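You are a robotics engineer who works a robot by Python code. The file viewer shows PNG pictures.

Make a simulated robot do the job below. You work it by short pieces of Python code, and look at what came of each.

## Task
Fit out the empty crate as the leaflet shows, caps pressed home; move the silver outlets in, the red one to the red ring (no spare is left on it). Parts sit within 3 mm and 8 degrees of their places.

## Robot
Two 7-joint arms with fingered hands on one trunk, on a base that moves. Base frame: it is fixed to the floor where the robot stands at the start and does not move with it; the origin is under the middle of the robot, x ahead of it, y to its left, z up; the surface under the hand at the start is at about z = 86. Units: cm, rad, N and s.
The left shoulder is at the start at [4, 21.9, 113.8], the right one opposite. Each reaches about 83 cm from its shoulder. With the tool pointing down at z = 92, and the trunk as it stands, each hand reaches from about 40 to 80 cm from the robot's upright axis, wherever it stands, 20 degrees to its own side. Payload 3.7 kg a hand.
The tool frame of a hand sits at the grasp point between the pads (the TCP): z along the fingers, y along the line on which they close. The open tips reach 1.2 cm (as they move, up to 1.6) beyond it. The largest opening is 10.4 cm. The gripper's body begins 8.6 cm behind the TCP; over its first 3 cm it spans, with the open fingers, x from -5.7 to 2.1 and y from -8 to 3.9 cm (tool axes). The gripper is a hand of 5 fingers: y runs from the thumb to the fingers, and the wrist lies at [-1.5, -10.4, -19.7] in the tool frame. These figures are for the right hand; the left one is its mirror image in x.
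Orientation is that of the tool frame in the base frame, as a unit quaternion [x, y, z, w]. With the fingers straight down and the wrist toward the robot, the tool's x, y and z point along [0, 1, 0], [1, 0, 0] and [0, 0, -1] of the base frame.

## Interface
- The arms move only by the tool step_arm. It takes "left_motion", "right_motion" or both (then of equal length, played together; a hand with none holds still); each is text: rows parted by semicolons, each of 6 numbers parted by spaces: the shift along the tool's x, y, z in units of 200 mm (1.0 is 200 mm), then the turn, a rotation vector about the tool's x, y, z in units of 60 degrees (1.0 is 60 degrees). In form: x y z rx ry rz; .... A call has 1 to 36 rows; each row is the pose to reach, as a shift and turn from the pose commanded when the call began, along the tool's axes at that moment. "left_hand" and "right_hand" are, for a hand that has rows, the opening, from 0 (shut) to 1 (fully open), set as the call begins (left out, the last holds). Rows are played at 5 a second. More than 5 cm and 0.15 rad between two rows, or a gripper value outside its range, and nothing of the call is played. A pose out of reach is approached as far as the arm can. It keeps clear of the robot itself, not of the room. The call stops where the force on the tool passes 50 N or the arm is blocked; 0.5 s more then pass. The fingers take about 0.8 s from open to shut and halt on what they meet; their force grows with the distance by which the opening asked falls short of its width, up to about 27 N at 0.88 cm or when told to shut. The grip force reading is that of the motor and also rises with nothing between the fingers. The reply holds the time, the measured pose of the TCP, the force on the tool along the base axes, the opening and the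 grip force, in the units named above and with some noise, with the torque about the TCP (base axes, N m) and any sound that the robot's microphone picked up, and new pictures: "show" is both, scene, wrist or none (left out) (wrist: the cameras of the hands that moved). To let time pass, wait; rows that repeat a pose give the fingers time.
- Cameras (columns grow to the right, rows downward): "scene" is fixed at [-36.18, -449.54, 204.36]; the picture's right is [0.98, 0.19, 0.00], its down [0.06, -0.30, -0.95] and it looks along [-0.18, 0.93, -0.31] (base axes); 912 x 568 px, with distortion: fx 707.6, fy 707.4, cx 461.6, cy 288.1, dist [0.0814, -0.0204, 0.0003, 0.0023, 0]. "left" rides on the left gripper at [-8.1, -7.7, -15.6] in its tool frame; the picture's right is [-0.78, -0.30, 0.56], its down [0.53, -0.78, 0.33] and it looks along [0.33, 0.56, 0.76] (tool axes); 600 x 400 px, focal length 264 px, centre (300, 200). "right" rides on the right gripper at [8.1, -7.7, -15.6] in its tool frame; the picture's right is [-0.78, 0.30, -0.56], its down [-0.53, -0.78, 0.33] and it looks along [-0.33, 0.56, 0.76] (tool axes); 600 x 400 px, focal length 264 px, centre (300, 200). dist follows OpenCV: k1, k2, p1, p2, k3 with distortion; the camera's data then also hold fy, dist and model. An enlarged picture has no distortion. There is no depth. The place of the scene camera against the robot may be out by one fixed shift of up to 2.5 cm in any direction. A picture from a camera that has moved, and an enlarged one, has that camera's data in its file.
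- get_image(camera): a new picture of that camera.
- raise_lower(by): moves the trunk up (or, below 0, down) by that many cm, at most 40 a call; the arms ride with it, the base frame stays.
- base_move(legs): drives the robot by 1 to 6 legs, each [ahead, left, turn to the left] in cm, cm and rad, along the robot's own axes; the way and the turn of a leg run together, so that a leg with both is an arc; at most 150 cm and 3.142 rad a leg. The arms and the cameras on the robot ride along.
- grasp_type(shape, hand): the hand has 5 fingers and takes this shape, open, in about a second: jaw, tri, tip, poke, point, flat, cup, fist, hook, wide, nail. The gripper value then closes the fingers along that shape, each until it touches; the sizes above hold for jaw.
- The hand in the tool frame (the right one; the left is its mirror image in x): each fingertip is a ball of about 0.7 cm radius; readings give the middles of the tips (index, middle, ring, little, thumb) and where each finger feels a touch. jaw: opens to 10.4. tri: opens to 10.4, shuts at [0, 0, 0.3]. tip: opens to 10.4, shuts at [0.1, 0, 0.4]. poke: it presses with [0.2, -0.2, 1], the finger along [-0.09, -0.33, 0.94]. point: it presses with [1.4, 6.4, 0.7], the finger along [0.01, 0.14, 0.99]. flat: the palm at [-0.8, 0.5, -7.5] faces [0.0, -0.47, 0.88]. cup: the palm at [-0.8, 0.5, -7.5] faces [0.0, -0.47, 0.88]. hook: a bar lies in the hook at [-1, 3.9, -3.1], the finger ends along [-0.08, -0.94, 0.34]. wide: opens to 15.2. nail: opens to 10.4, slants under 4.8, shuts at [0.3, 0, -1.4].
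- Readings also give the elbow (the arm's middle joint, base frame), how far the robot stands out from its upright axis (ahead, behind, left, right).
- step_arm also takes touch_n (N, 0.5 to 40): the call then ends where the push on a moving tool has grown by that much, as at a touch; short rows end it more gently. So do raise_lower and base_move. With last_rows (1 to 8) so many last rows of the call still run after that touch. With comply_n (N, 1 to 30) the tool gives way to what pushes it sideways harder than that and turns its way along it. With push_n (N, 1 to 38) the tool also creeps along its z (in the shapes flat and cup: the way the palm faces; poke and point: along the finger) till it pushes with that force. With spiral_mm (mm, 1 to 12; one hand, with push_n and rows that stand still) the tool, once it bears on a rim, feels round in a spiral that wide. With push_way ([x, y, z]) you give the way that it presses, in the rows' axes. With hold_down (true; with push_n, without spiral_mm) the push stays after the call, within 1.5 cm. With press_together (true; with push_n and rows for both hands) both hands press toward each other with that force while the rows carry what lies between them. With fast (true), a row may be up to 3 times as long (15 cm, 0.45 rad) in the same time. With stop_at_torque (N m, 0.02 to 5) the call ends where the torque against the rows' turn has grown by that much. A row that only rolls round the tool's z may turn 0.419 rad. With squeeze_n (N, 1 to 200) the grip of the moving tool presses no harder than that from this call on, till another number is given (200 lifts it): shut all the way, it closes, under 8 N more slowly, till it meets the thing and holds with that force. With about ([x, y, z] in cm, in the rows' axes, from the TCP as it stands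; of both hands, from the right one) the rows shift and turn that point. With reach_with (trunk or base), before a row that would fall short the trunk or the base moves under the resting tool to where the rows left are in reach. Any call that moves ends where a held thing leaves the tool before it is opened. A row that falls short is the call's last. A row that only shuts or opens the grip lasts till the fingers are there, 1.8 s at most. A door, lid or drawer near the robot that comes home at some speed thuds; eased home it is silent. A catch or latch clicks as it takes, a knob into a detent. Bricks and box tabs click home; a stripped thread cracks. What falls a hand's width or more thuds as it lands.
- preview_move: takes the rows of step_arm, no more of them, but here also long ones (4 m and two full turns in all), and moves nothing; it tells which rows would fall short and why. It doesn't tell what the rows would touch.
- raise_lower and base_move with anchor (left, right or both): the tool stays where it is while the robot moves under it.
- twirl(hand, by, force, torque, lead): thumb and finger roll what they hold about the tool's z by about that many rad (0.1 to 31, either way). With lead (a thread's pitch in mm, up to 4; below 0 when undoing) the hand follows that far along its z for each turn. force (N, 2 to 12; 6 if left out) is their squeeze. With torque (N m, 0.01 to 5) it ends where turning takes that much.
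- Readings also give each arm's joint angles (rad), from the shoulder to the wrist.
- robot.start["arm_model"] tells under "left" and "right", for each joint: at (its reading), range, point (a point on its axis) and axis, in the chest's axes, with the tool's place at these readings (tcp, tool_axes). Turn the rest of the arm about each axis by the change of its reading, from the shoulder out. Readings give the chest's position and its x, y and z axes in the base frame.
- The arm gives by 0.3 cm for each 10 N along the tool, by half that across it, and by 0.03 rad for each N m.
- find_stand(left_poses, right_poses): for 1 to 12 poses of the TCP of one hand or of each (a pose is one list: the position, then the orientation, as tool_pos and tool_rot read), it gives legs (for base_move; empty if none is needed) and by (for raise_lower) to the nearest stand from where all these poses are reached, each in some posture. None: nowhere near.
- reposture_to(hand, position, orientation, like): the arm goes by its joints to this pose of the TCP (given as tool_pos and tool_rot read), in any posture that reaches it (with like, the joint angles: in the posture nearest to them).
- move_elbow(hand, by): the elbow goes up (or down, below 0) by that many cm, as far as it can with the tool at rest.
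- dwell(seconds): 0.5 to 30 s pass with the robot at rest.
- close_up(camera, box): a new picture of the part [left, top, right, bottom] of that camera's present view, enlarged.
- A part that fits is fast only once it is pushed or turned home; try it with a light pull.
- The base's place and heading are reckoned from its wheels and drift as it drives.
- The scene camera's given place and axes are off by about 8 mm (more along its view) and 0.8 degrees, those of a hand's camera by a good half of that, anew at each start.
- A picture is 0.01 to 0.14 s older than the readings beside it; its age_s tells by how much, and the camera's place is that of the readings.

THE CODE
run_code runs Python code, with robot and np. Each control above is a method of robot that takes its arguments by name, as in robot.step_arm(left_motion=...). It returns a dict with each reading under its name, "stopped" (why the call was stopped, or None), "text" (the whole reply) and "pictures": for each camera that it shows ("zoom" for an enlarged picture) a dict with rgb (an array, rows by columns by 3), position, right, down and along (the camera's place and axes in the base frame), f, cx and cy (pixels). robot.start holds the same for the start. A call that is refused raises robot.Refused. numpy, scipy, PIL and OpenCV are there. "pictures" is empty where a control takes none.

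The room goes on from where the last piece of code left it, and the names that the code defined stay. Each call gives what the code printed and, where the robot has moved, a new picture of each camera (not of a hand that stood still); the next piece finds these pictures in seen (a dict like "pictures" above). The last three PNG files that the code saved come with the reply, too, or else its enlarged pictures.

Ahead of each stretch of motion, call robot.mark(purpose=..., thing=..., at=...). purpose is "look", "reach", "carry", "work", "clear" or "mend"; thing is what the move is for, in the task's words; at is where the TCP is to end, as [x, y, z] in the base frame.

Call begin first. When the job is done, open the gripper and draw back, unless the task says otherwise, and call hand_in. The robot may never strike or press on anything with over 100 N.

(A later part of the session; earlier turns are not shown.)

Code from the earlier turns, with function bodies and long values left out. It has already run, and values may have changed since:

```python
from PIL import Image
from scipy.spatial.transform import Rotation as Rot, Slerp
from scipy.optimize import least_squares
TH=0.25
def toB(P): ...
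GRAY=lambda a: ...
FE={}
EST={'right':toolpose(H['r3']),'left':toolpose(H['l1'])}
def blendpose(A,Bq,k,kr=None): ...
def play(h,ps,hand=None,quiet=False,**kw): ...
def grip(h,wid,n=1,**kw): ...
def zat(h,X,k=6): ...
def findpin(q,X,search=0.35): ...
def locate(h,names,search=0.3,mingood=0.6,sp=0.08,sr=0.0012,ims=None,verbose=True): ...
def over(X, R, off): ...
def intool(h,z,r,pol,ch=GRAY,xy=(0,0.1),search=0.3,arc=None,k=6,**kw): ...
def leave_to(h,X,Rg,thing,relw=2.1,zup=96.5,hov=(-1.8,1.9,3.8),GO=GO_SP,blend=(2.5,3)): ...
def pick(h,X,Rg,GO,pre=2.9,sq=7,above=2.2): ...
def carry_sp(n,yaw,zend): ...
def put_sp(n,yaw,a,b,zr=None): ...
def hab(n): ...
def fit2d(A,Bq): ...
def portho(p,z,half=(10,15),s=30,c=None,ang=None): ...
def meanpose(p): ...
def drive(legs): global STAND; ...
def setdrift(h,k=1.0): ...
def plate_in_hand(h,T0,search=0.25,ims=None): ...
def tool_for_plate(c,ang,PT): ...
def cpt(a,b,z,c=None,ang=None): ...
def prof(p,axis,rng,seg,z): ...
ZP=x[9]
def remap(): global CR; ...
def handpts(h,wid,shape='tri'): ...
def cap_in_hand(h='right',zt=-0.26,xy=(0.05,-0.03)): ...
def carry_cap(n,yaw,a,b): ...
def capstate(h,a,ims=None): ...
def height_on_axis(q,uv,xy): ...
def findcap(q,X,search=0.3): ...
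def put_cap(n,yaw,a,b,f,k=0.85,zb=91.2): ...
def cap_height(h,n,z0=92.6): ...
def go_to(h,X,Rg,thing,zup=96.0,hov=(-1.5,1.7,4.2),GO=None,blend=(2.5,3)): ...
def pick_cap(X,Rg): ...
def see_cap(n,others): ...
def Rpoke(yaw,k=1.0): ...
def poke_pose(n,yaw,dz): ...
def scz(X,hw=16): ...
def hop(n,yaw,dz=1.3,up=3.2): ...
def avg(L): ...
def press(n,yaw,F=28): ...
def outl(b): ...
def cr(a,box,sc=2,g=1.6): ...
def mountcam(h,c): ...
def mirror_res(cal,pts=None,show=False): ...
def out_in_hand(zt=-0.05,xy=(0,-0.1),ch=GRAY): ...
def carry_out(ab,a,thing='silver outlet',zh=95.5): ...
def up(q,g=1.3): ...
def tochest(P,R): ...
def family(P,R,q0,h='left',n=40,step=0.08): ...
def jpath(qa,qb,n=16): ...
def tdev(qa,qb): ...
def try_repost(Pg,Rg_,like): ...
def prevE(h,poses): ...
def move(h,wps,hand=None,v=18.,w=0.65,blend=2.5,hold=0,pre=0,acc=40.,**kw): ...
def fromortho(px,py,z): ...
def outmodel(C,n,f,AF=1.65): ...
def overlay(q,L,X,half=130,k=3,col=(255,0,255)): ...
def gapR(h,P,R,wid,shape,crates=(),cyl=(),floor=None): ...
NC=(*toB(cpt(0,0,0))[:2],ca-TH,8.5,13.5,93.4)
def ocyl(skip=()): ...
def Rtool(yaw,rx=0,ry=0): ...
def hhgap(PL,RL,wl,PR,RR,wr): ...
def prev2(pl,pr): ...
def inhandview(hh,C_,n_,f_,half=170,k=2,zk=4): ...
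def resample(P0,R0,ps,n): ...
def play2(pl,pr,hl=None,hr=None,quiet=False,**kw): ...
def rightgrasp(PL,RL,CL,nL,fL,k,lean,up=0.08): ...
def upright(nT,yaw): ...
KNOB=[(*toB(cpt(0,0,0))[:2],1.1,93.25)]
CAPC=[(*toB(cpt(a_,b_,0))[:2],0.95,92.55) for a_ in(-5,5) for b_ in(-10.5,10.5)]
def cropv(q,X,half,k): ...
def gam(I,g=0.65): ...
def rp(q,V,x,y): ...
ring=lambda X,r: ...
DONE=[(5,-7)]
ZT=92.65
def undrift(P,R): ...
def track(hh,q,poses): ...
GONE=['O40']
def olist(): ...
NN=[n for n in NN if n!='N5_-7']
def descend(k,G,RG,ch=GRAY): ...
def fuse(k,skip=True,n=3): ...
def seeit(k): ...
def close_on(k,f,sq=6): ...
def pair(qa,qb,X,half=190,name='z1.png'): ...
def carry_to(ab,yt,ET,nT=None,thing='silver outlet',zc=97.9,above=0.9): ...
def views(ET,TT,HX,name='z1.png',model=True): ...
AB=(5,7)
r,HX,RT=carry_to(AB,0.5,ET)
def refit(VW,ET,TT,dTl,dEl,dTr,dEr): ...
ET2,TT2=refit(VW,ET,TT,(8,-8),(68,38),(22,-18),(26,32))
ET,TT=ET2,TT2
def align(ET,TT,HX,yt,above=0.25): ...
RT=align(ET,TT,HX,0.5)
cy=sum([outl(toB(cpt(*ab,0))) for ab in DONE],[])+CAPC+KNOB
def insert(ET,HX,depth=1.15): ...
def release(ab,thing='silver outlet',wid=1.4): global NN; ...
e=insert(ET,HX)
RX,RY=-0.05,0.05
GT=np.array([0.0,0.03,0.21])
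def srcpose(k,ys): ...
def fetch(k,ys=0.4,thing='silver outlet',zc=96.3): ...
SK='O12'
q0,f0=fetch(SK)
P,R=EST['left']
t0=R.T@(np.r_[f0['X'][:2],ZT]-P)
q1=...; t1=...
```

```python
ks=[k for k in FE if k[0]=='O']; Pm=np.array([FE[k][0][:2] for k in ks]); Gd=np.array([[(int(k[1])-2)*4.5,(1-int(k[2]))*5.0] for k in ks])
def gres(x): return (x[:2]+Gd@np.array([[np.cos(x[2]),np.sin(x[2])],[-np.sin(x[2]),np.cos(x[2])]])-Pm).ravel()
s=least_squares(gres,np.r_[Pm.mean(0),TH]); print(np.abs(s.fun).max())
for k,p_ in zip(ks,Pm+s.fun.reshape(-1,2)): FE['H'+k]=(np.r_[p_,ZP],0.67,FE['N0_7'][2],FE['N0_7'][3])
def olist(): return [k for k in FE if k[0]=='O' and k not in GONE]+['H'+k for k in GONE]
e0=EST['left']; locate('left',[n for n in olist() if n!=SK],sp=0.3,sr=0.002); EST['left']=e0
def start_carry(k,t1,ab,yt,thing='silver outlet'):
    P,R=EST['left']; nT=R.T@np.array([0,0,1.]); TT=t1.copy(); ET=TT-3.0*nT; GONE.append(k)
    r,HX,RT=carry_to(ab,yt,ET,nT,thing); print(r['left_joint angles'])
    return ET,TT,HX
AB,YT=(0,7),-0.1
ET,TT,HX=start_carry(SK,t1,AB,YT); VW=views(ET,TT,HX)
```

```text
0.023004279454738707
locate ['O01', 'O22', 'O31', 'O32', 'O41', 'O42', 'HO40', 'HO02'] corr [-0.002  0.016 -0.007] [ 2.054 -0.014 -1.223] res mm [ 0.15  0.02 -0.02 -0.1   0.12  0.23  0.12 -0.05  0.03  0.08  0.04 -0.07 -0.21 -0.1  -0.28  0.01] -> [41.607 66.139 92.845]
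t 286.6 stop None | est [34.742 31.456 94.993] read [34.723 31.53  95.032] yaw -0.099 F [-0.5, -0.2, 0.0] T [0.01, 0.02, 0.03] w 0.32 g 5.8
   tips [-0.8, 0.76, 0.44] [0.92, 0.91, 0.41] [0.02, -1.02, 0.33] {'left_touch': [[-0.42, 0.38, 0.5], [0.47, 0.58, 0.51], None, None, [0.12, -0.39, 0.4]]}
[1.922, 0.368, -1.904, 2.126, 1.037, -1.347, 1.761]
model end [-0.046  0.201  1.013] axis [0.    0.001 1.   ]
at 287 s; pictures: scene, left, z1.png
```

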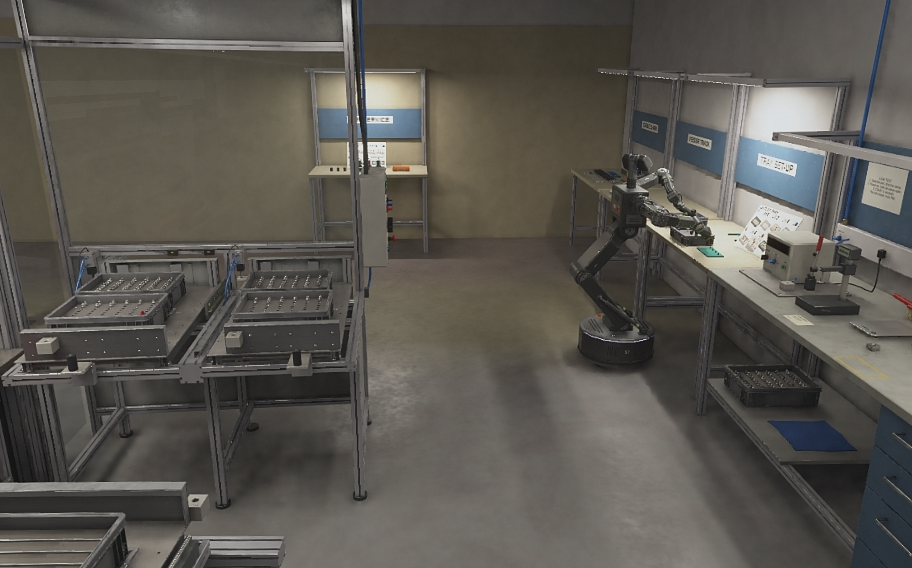

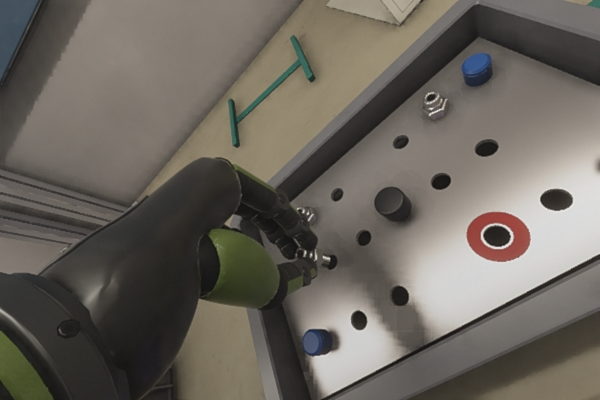

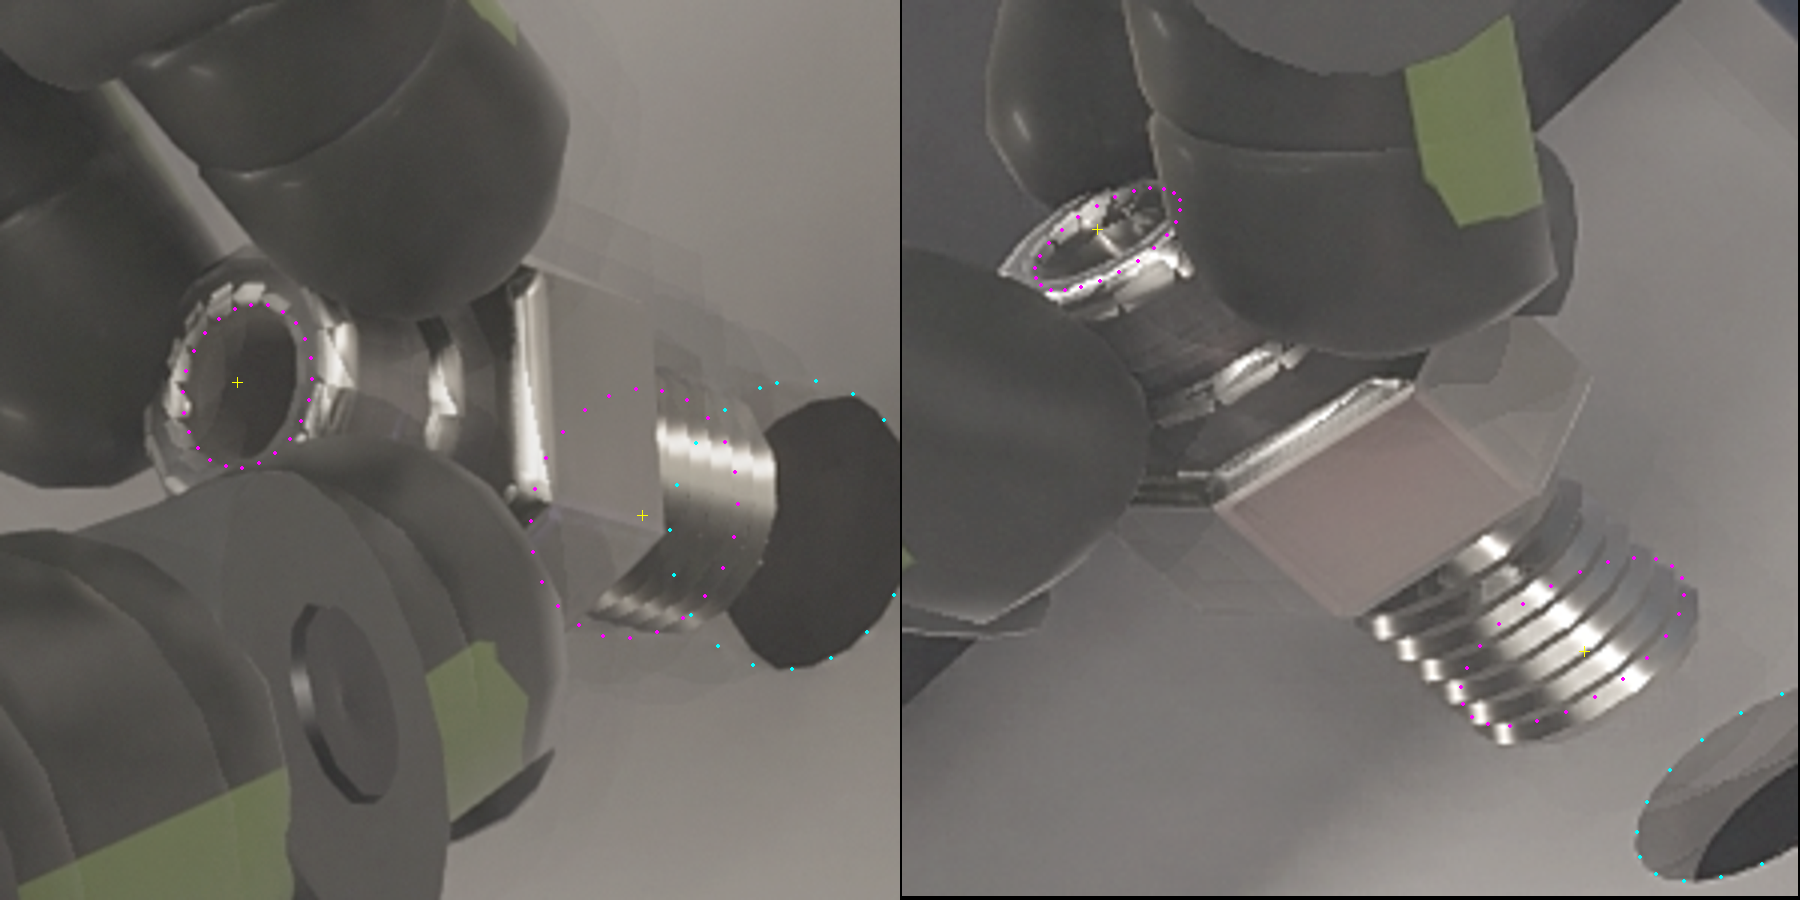

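```python
ET,TT=refit(VW,ET,TT,(-6,-4),(37,-6),(-6,2),(15,19))
RT=align(ET,TT,HX,YT); VW=views(ET,TT,HX)
Image.fromarray(robot.start['pictures']['scene']['rgb']).save('z2.png')
```

```text
res [ 0.5  1.1  0.5 -0.6  0.2 -0.4 -0.4 -0.2  0.6  0.1 -0.1 -0.1] 
top in tool [0.061 0.041 0.201] end in tool [-0.292 -0.155  3.193] end to hole [-0.124  0.014  1.008] axis [0.025 0.067 1.004]
t 287.7 stop None | est [34.762 31.352 94.298] read [34.765 31.329 94.219] yaw -0.104 F [0.0, 0.8, -0.4] T [0.01, -0.01, -0.01] w 0.17 g 6.0
   tips [-0.93, 0.65, 0.39] [0.91, 0.91, 0.46] [0.14, -0.97, 0.28] {'left_touch': [[-0.53, 0.53, 0.42], [0.52, 0.57, 0.49], None, None, [0.17, -0.48, 0.4]]}
model end [-0.016  0.042  0.176] axis [-0.001 -0.004  1.   ]
at 288 s; pictures: scene, left, z1.png, z2.png
```

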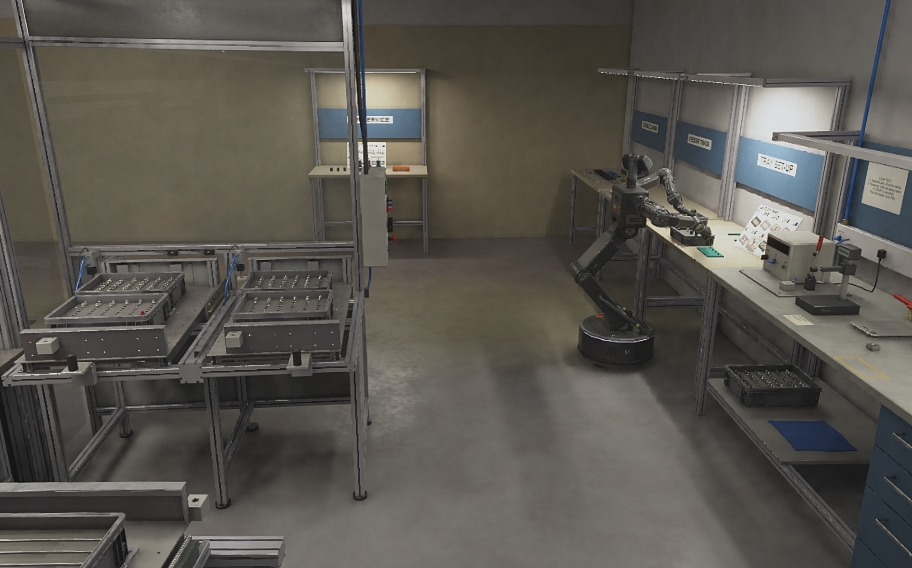

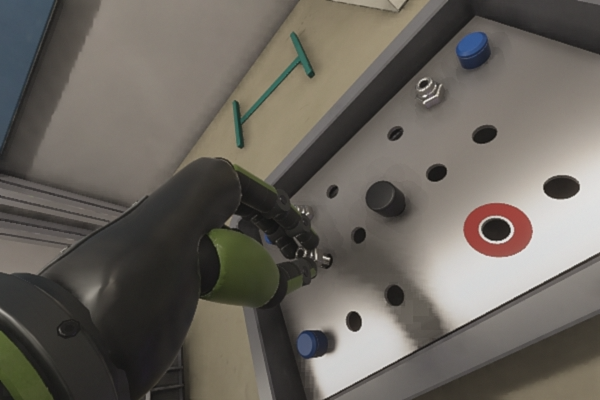

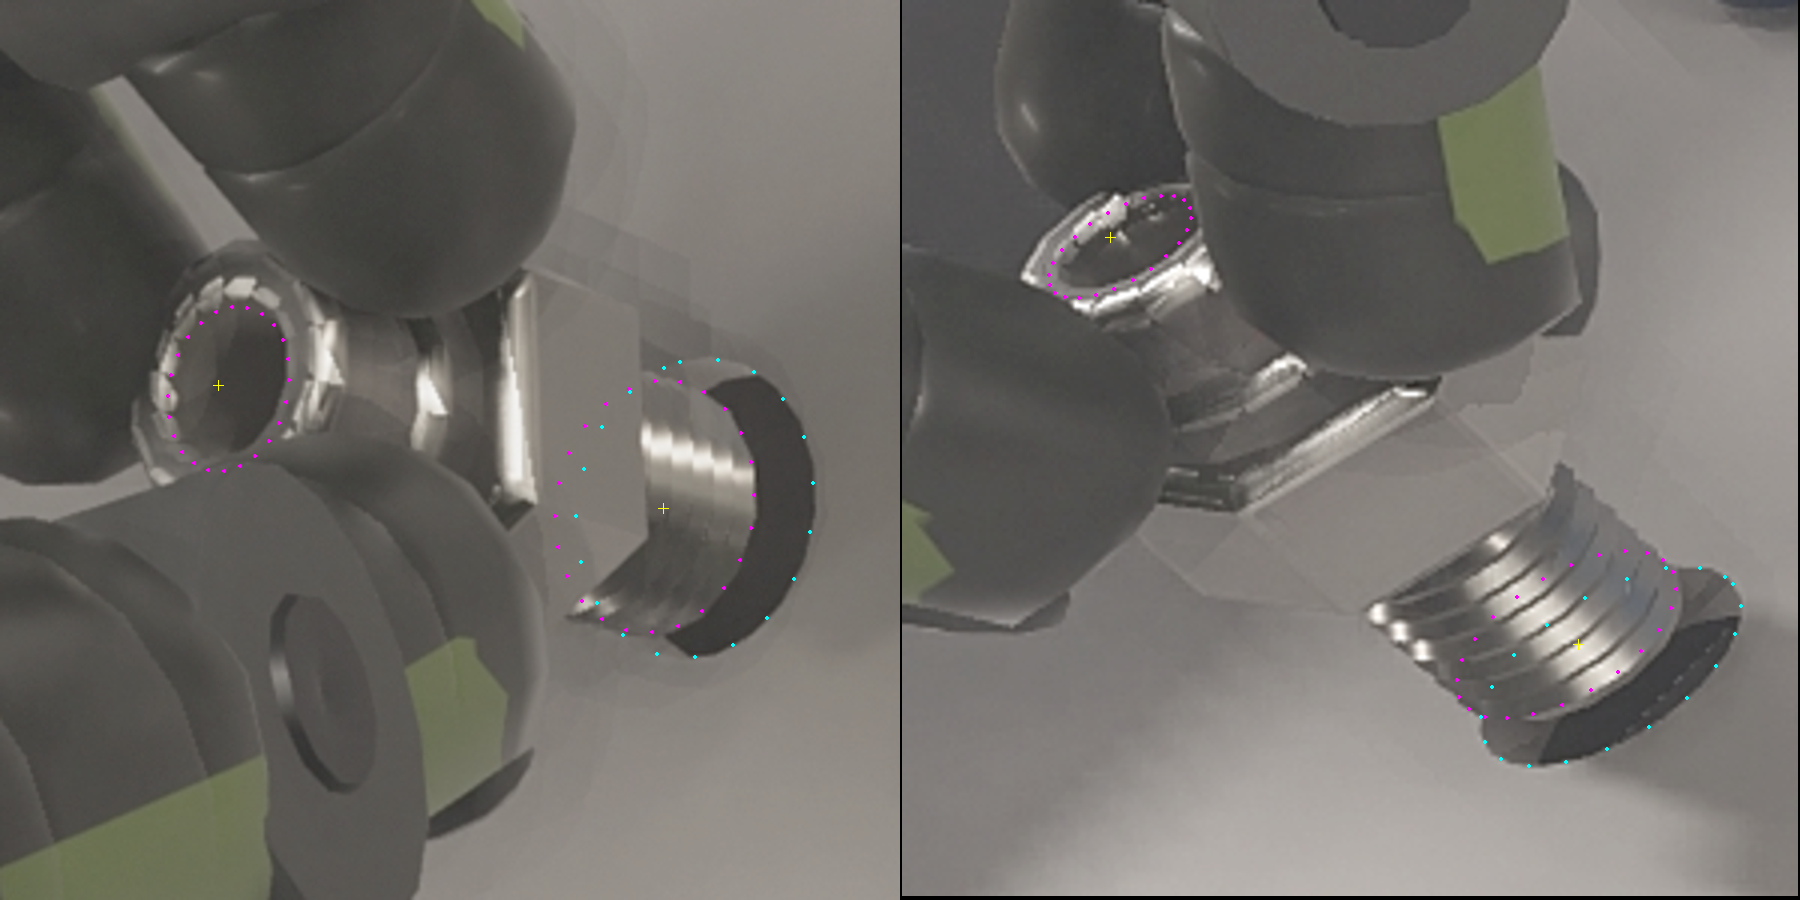

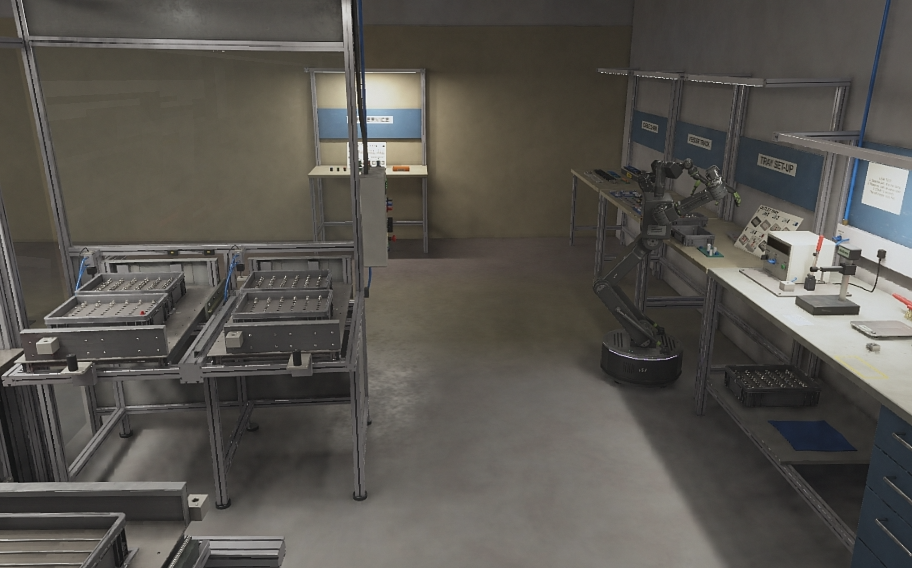

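```python
def finish_and_fetch(nextk,ys=0.4,thing='silver outlet',nextthing='silver outlet'):
    global SK,q0,f0,q1,t1
    e=insert(ET,HX)
    if e[2]>-0.8: print('NOT IN'); return False
    if not release(AB,thing): print('NOT FREE'); return False
    if nextk is None: return True
    SK=nextk; q0,f0=fetch(SK,ys,nextthing)
    P,R=EST['left']; t0=R.T@(np.r_[f0['X'][:2],ZT]-P)
    if np.abs(t0-GT).max()>0.28: print('OFF'); pair(q0,q0,FE[SK][0]-[0,0,0.6]); return False
    r,q1,t1=close_on(SK,f0,sq=5); pair(q0,q1,FE[SK][0]-[0,0,0.6]); return True
print(finish_and_fetch('O22'))
```

```text
t 289.5 stop stopped in row 5 (left hand): the force on the tool changed by as much as was asked; the commanded pose now lies on the row's line, as far along as the tool got | est [34.642 31.238 92.857] read [34.642 31.238 92.857] yaw -0.104 F [-1.2, 0.6, 0.1] T [-0.03, 0.0, 0.0] w 0.14 g 5.6
   tips [-0.93, 0.65, 0.39] [0.91, 0.91, 0.46] [0.14, -0.97, 0.28] {'left_touch': [[-0.48, 0.42, 0.35], [0.49, 0.54, 0.69], None, None, [0.12, -0.33, 0.38]], 'stopped in row 5 (left hand)': "the force on the tool changed by as much as was asked; the commanded pose now lies on the row's line, as far along as the tool got"}
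end [-0.015 -0.031 -1.14 ]
t 291.0 stop None | est [34.752 31.303 92.9  ] read [34.824 31.28  92.779] yaw -0.105 F [0.0, -0.2, 0.2] T [0.0, 0.03, -0.01] w 1.32 g 0.0
   tips [-0.93, 1.51, 0.47] [0.79, 1.4, 0.33] [0.01, -1.52, 0.29] {'left_mean force': [0.14, 0.07, 0.48], 'right_mean force': [0.06, -0.17, -0.09]}
t 294.9 stop None | est [45.209 64.475 95.753] read [45.192 64.437 95.584] yaw 0.398 F [0.0, 0.0, 0.2] T [-0.01, 0.0, 0.02] w 1.32 g 0.1
   tips [-0.93, 1.51, 0.47] [0.79, 1.4, 0.33] [0.01, -1.52, 0.29] {}
[2.0, 1.052, -2.093, 1.854, 1.037, -1.176, 1.319]
locate ['O01', 'O32', 'O41', 'O42', 'HO02', 'HO12'] corr [-0.157  0.047 -0.191] [-1.026  1.421 -1.591] res mm [ 0.17  0.04  0.19 -0.02 -0.05  0.13  0.04 -0.12 -0.16  0.07 -0.2  -0.09] -> [45.052 64.521 95.561]
None 1.8 None
TCP [46.159 66.325 92.818] top in tool [-0.047 -0.134  0.159] g 0.62 off map [-0.024 -0.013]
t 298.1 stop None | est [46.006 66.192 92.866] read [45.897 66.072 92.912] yaw 0.405 F [0.6, -0.4, 1.4] T [-0.03, -0.02, 0.0] w 0.0 g 3.5
   tips [-0.92, 0.92, 0.47] [0.88, 0.97, 0.48] [-0.08, -0.9, 0.38] {'left_mean force': [-0.02, -0.03, 0.36], 'left_touch': [[-0.5, 0.48, 0.37], [0.48, 0.58, 0.4], None, None, [-0.01, -0.39, 0.42]], 'right_mean force': [-0.08, -0.1, 0.19]}
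top in tool [-0.025  0.142  0.294] g 0.72 moved [ 0.089 -0.084]
True
at 298 s; pictures: scene, left, z2.png, z1.png
```

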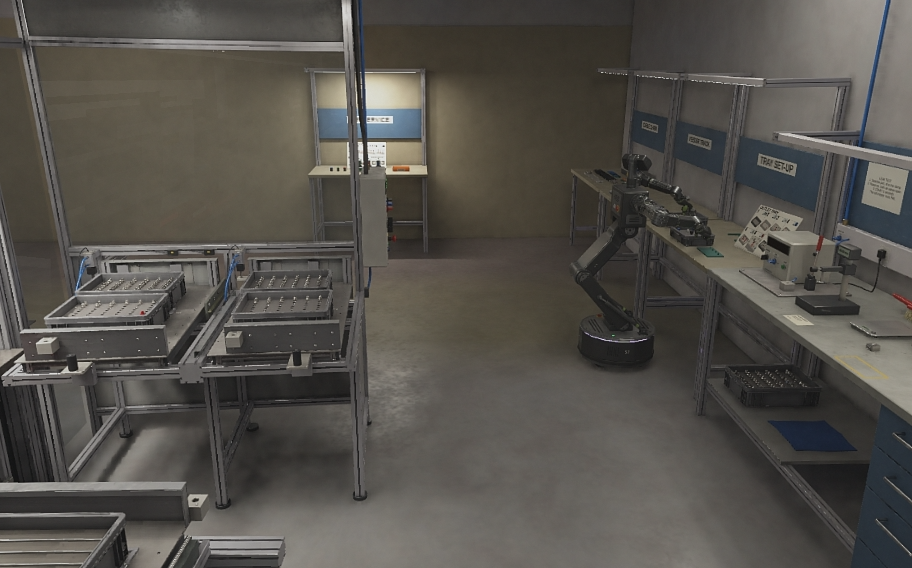

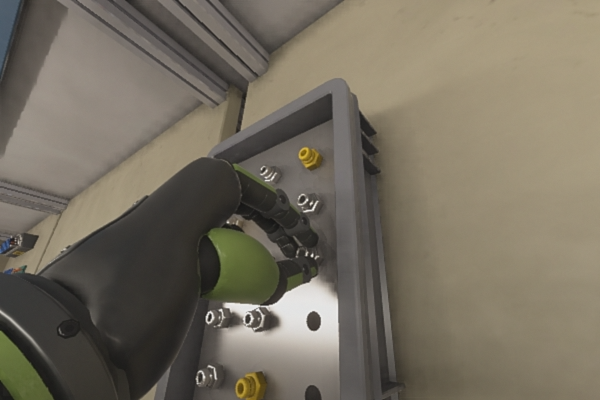

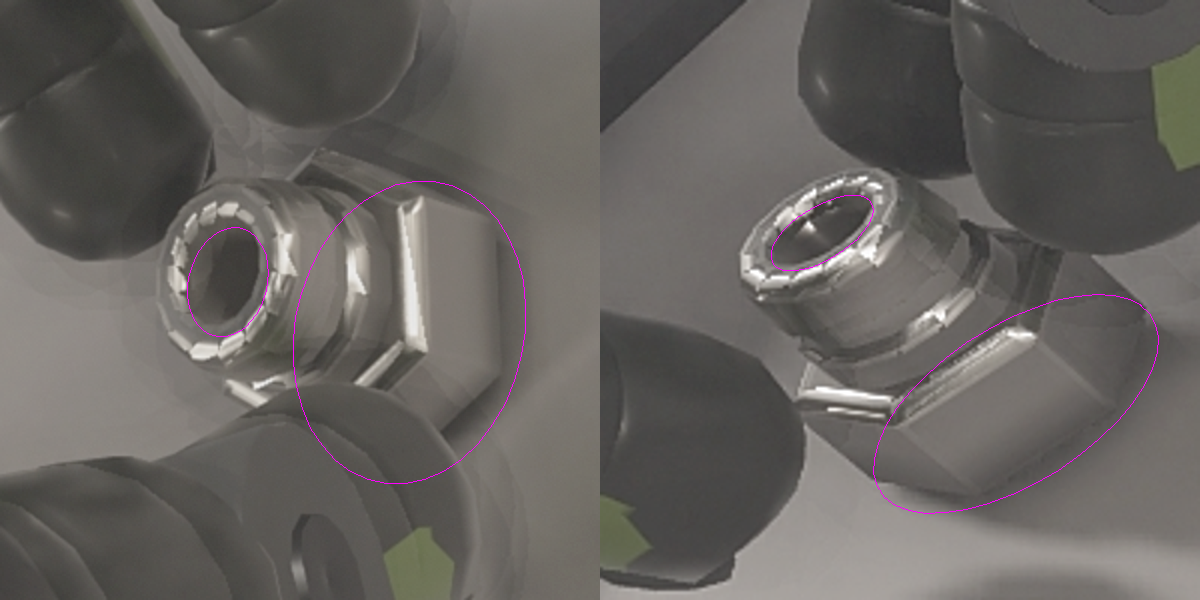

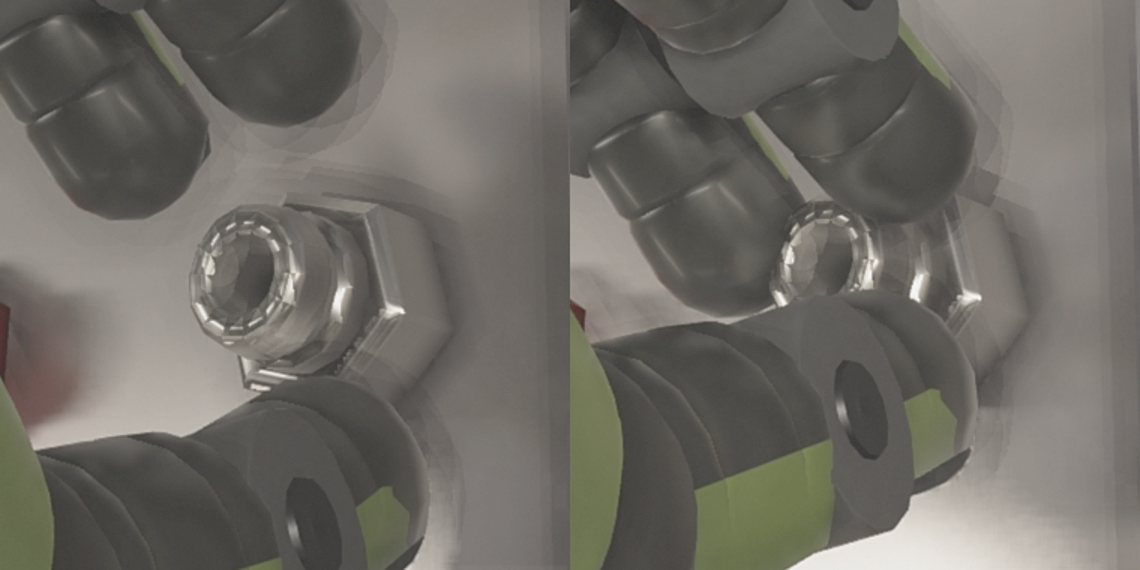

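```python
AB,YT=(-5,7),-0.1
robot.mark(purpose='carry',thing='silver outlet',at=list(cpt(*AB,92.9)))
P,R=EST['left']; r=move('left',[(P+[0,0,0.9],R)],v=4,acc=20,hold=3)
P,R=EST['left']; q2=zat('left',P+R@[0,0,0.8],6)
a=intool('left',t1[2]+0.06,0.335,-1,GRAY,xy=tuple(t1[:2]),search=0.25); print(a['t'],a['good'])
I=Image.new('RGB',(1520,760)); I.paste(cropv(q1,FE[SK][0]-[0,0,0.6],190,2)[0],(0,0)); I.paste(cropv(q2,FE[SK][0]-[0,0,0.6]-q1['position']+q2['position'],190,2)[0],(760,0)); gam(I).save('z1.png')
```

```text
t 299.4 stop None | est [46.001 66.085 93.84 ] read [46.01  65.979 93.852] yaw 0.404 F [0.8, -0.7, 0.0] T [0.03, 0.0, 0.02] w 0.0 g 3.4
   tips [-0.92, 0.92, 0.47] [0.88, 0.97, 0.48] [-0.08, -0.9, 0.38] {'left_mean force': [-0.05, -0.39, -0.19], 'left_touch': [[-0.43, 0.46, 0.37], [0.49, 0.62, 0.47], None, None, [-0.04, -0.44, 0.44]], 'right_mean force': [0.05, -0.26, -0.05]}
[-0.033  0.138  0.354] 0.6333333333333333
at 299 s; pictures: scene, left, z1.png
```

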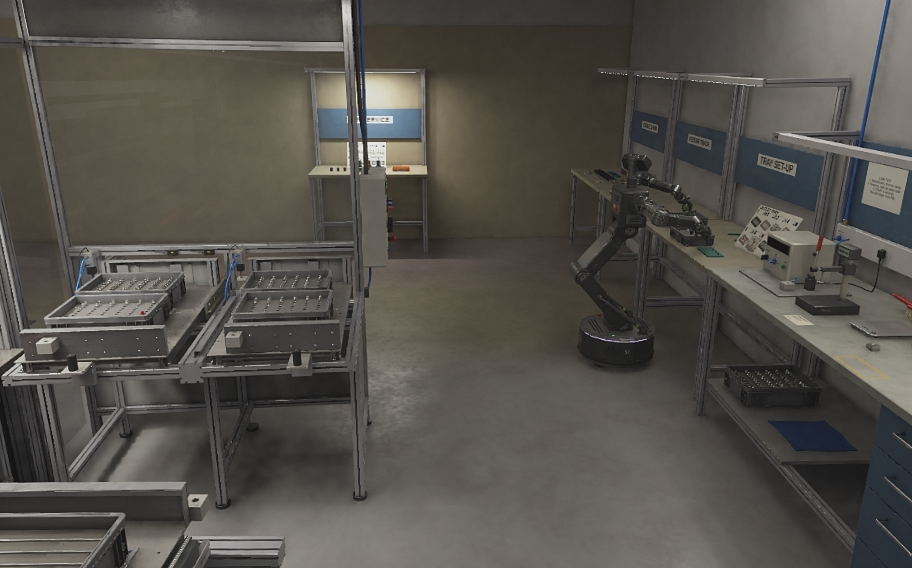

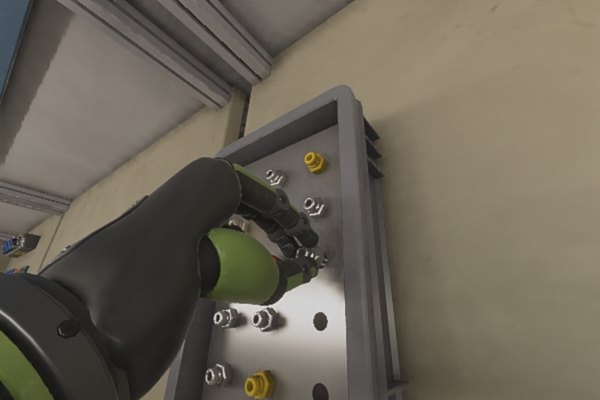

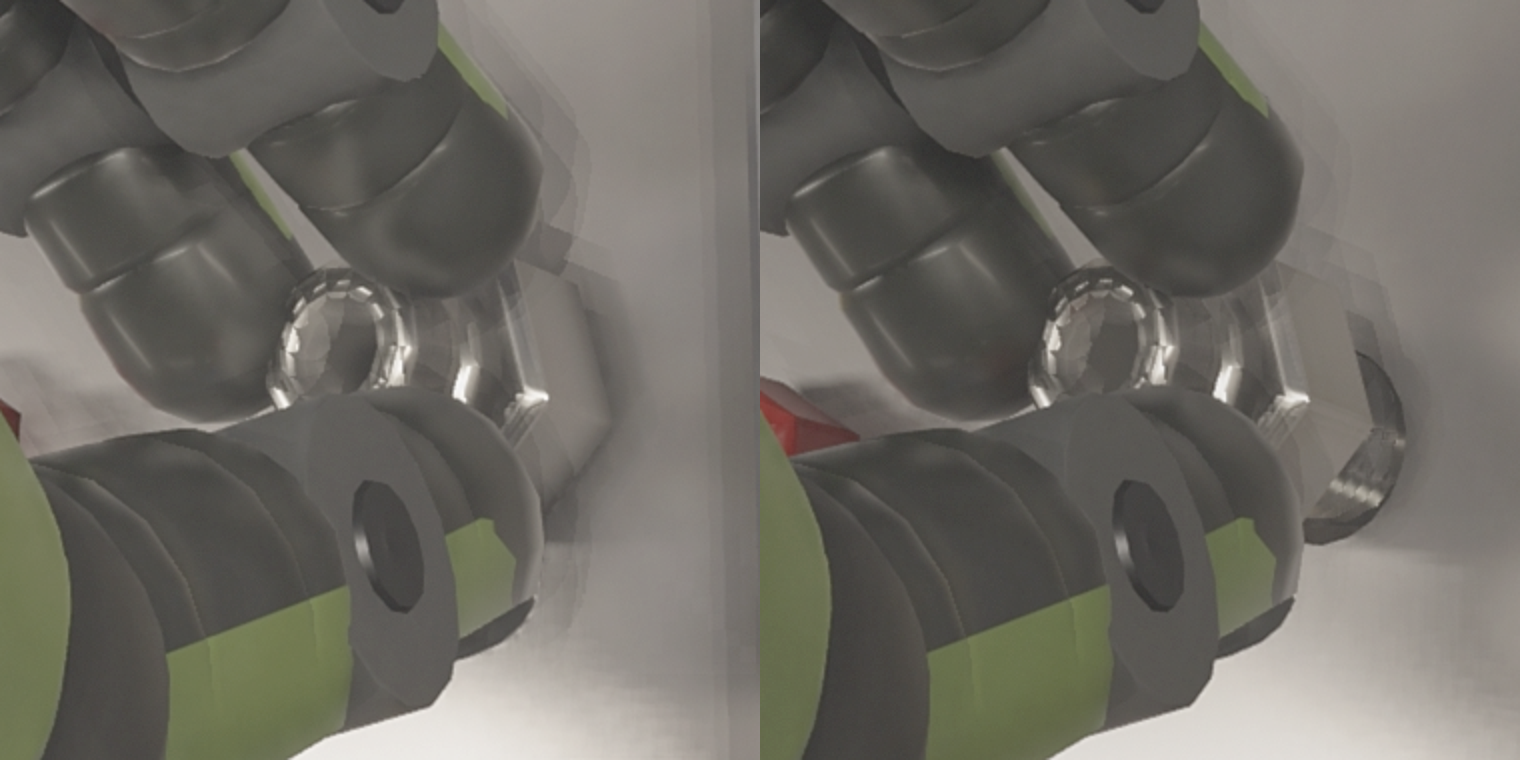

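```python
ET,TT,HX=start_carry(SK,t1,AB,YT); VW=views(ET,TT,HX)
```

```text
t 303.8 stop None | est [29.633 31.389 95.099] read [29.596 31.304 95.157] yaw -0.098 F [0.4, -0.1, 0.2] T [0.01, -0.01, 0.0] w 0.0 g 3.7
   tips [-0.91, 0.78, 0.47] [0.93, 0.9, 0.48] [-0.1, -1.01, 0.45] {'left_touch': [[-0.48, 0.55, 0.35], [0.49, 0.57, 0.66], None, None, [0.0, -0.37, 0.35]]}
[1.96, 0.328, -1.892, 2.281, 1.059, -1.435, 1.923]
model end [-0.101  0.003  1.   ] axis [ 0.001 -0.003  1.   ]
at 304 s; pictures: scene, left, z1.png
```

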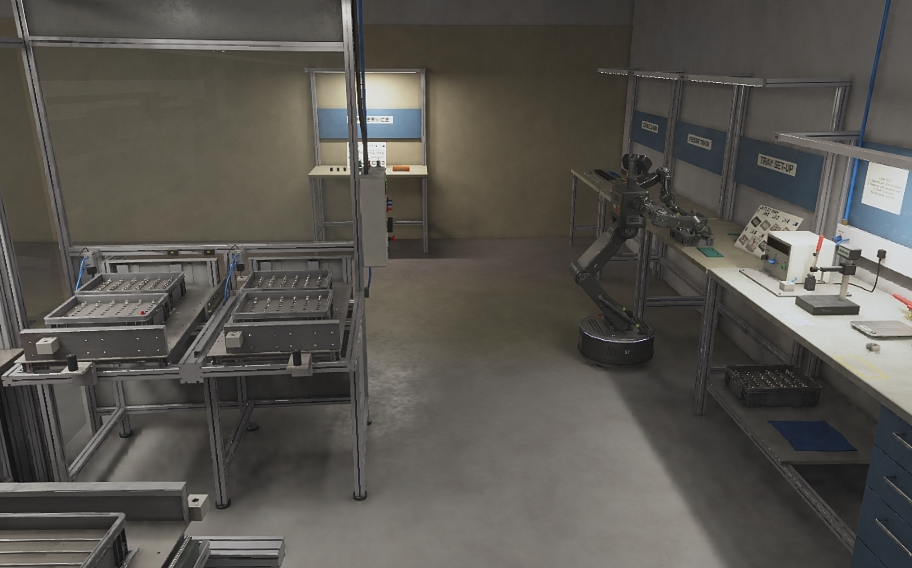

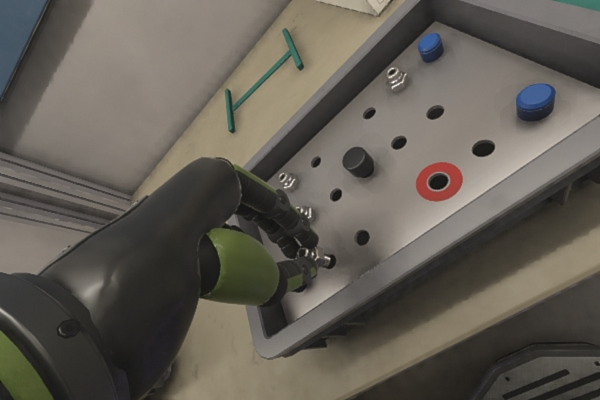

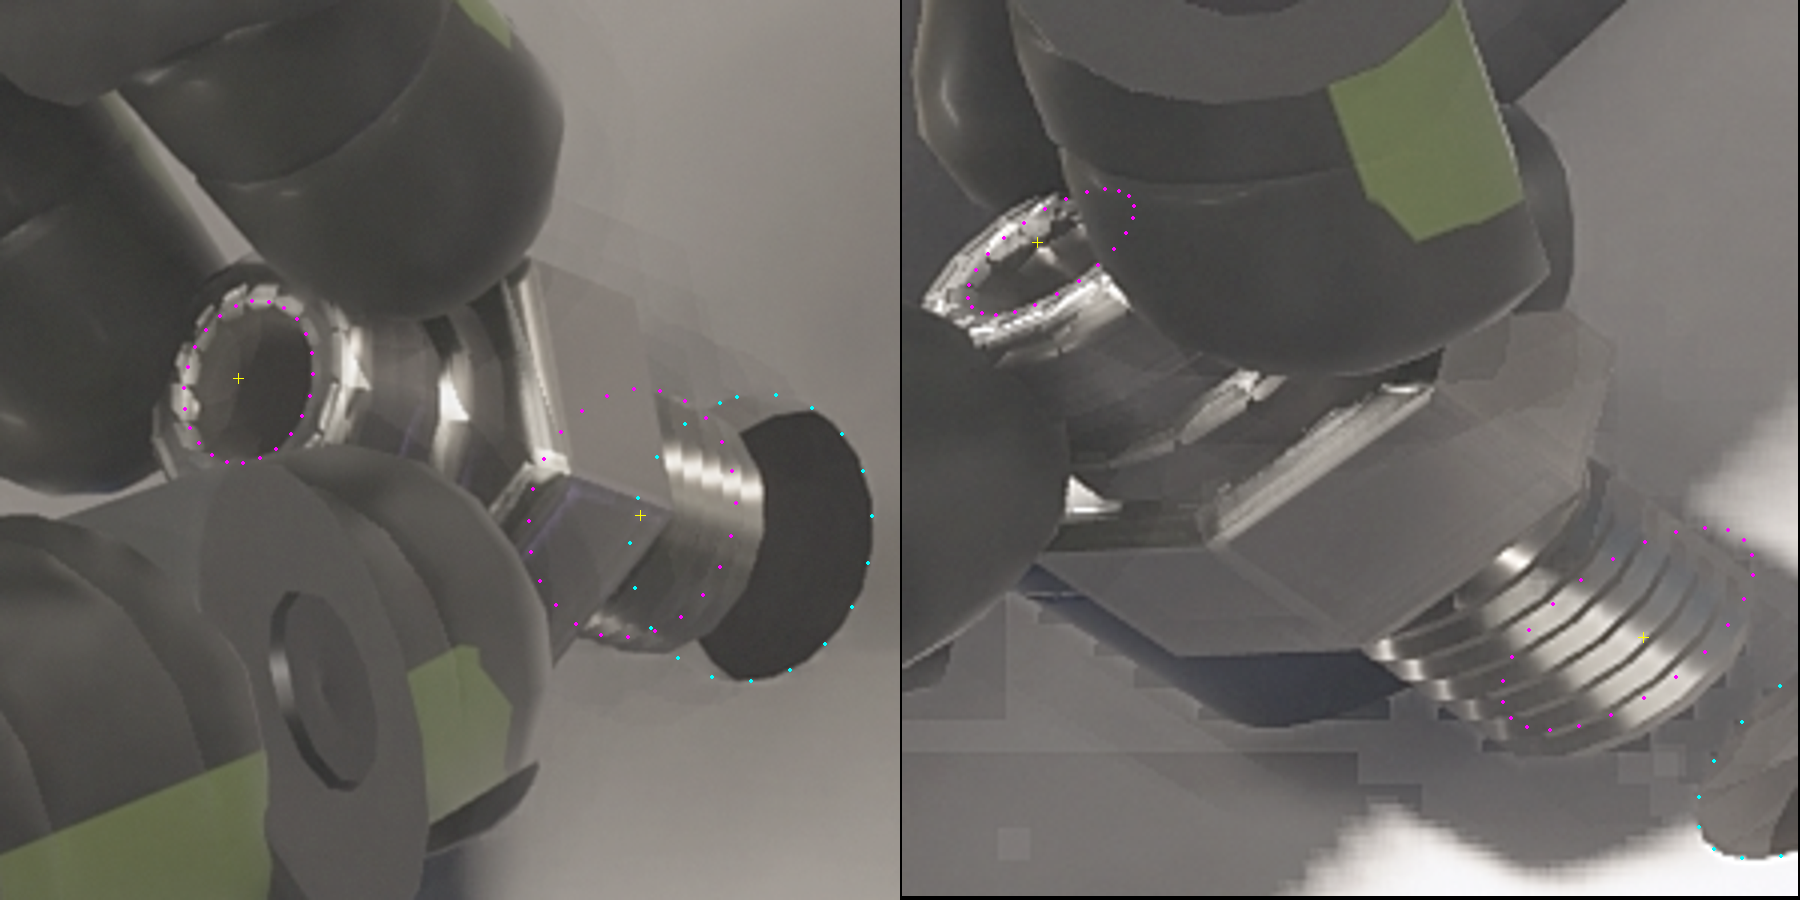

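```python
ET,TT=refit(VW,ET,TT,(3,3),(28,15),(-12,6),(2,27))
RT=align(ET,TT,HX,YT); VW=views(ET,TT,HX)
```

```text
res [-0.1  0.8  0.7  0.1  0.1 -1.  -0.8 -0.   1.3 -0.  -0.4 -0.1] 
top in tool [-0.028  0.103  0.288] end in tool [-0.274 -0.11   3.308] end to hole [-0.209 -0.091  0.969] axis [0.024 0.029 1.012]
t 304.7 stop None | est [29.707 31.451 94.411] read [29.733 31.374 94.348] yaw -0.100 F [-0.4, -0.6, -0.1] T [0.02, 0.04, 0.0] w 0.0 g 3.1
   tips [-0.91, 0.78, 0.47] [0.93, 0.9, 0.48] [-0.1, -1.01, 0.45] {'left_touch': [[-0.49, 0.54, 0.4], [0.41, 0.67, 0.61], None, None, [0.04, -0.4, 0.36]]}
model end [-0.054 -0.007  0.286] axis [0.    0.003 1.   ]
at 305 s; pictures: scene, left, z1.png
```

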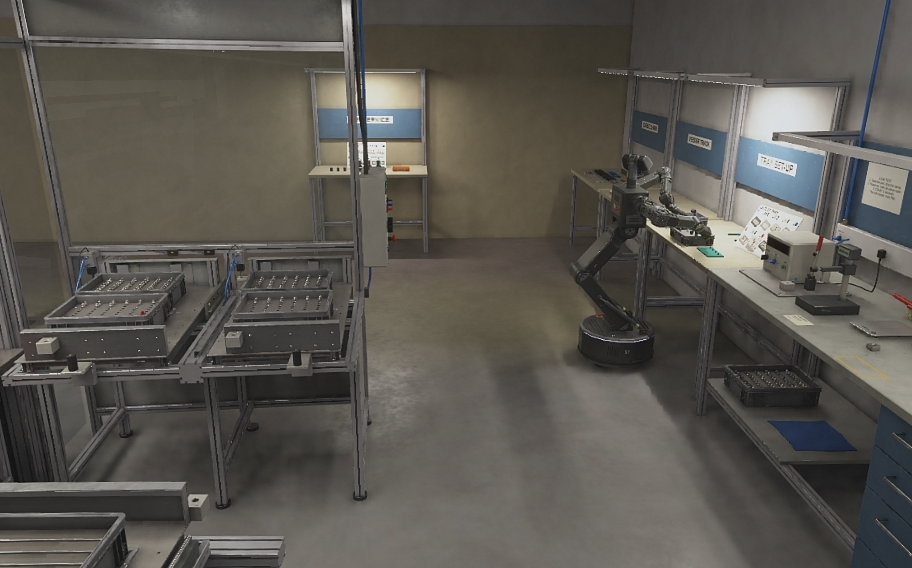

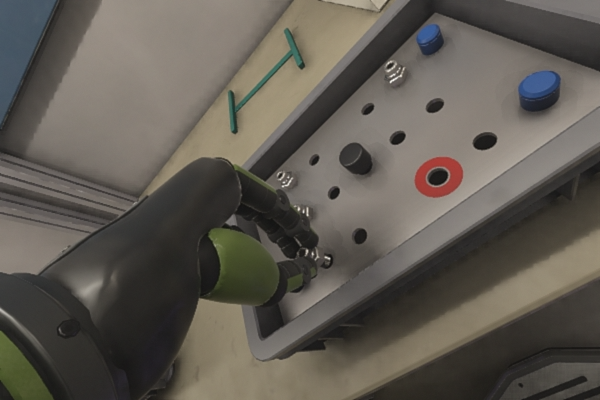

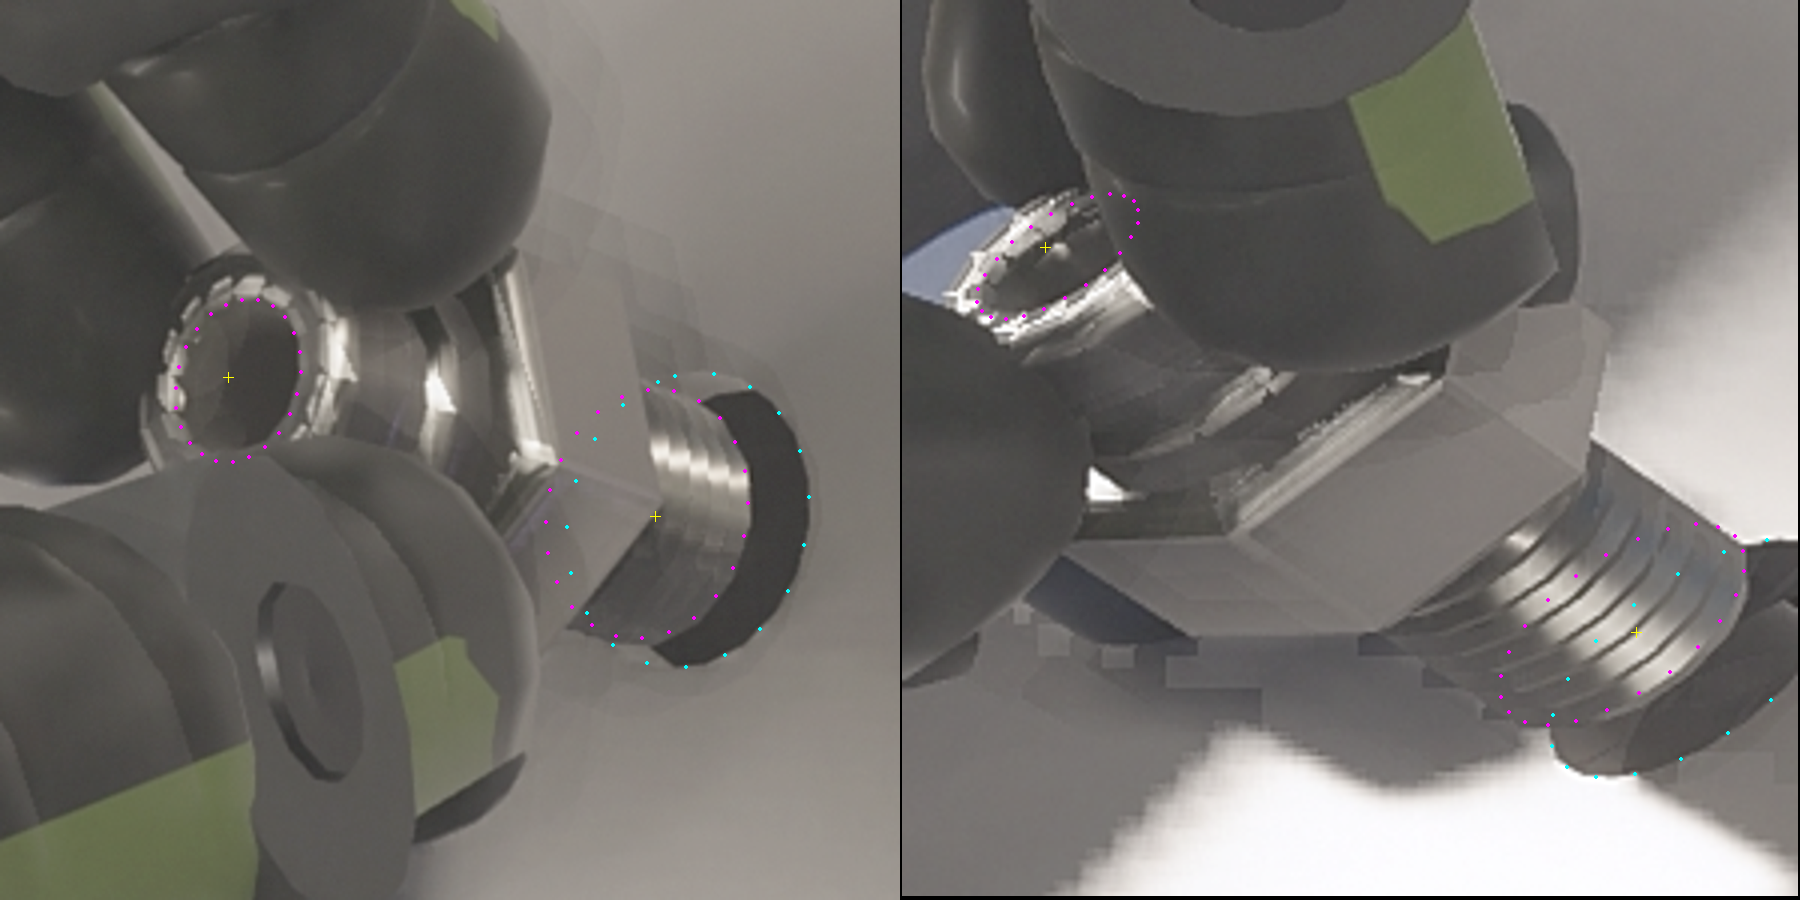

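```python
GT=np.array([0.0,0.06,0.19]); insert.__defaults__=(1.1,)
print(finish_and_fetch('O32'))
```

```text
t 306.0 stop None | est [29.717 31.461 93.062] read [29.794 31.385 92.999] yaw -0.101 F [0.6, -0.2, -0.4] T [0.0, 0.02, -0.01] w 0.0 g 3.2
   tips [-0.91, 0.78, 0.47] [0.93, 0.9, 0.48] [-0.1, -1.01, 0.45] {'left_touch': [[-0.47, 0.46, 0.39], [0.55, 0.58, 0.62], None, None, [-0.05, -0.41, 0.35]]}
end [ 0.085 -0.049 -1.114]
t 307.5 stop None | est [29.788 31.422 93.053] read [29.775 31.388 93.019] yaw -0.101 F [0.0, -0.4, 0.4] T [0.01, -0.01, 0.03] w 1.22 g 0.1
   tips [-0.92, 1.42, 0.39] [0.91, 1.46, 0.46] [-0.03, -1.48, 0.47] {'left_mean force': [0.21, 0.05, -0.08], 'right_mean force': [-0.12, -0.04, 0.07]}
t 311.4 stop None | est [49.692 64.686 95.873] read [49.675 64.753 95.824] yaw 0.401 F [-0.6, 0.2, -0.2] T [0.01, -0.01, 0.01] w 1.21 g 0.2
   tips [-0.92, 1.42, 0.39] [0.97, 1.37, 0.47] [-0.03, -1.48, 0.47] {}
[1.979, 0.93, -2.114, 1.651, 1.101, -1.091, 1.262]
locate ['O42', 'HO40', 'HO12', 'HO22'] corr [ 0.011 -0.016 -0.074] [ 1.402  2.072 -1.129] res mm [ 0.19 -0.01 -0.07  0.04 -0.03 -0.02 -0.07 -0.02] -> [49.703 64.67  95.799]
None 1.71 None
TCP [50.566 66.288 92.794] top in tool [0.07  0.029 0.149] g 0.63 off map [0.006 0.016]
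t 314.8 stop None | est [50.503 66.324 92.858] read [50.466 66.247 92.977] yaw 0.400 F [-1.4, 0.1, 0.1] T [-0.01, -0.03, -0.04] w 0.0 g 3.7
   tips [-0.91, 0.69, 0.48] [0.83, 1.09, 0.46] [-0.03, -0.91, 0.38] {'left_mean force': [-0.07, 0.16, -0.08], 'left_touch': [[-0.54, 0.51, 0.46], [0.57, 0.8, 0.4], None, None, [-0.07, -0.31, 0.38]], 'right_mean force': [0.07, -0.01, 0.03]}
top in tool [0.063 0.197 0.298] g 0.60 moved [0.056 0.045]
True
at 315 s; pictures: scene, left, z2.png, z1.png
```

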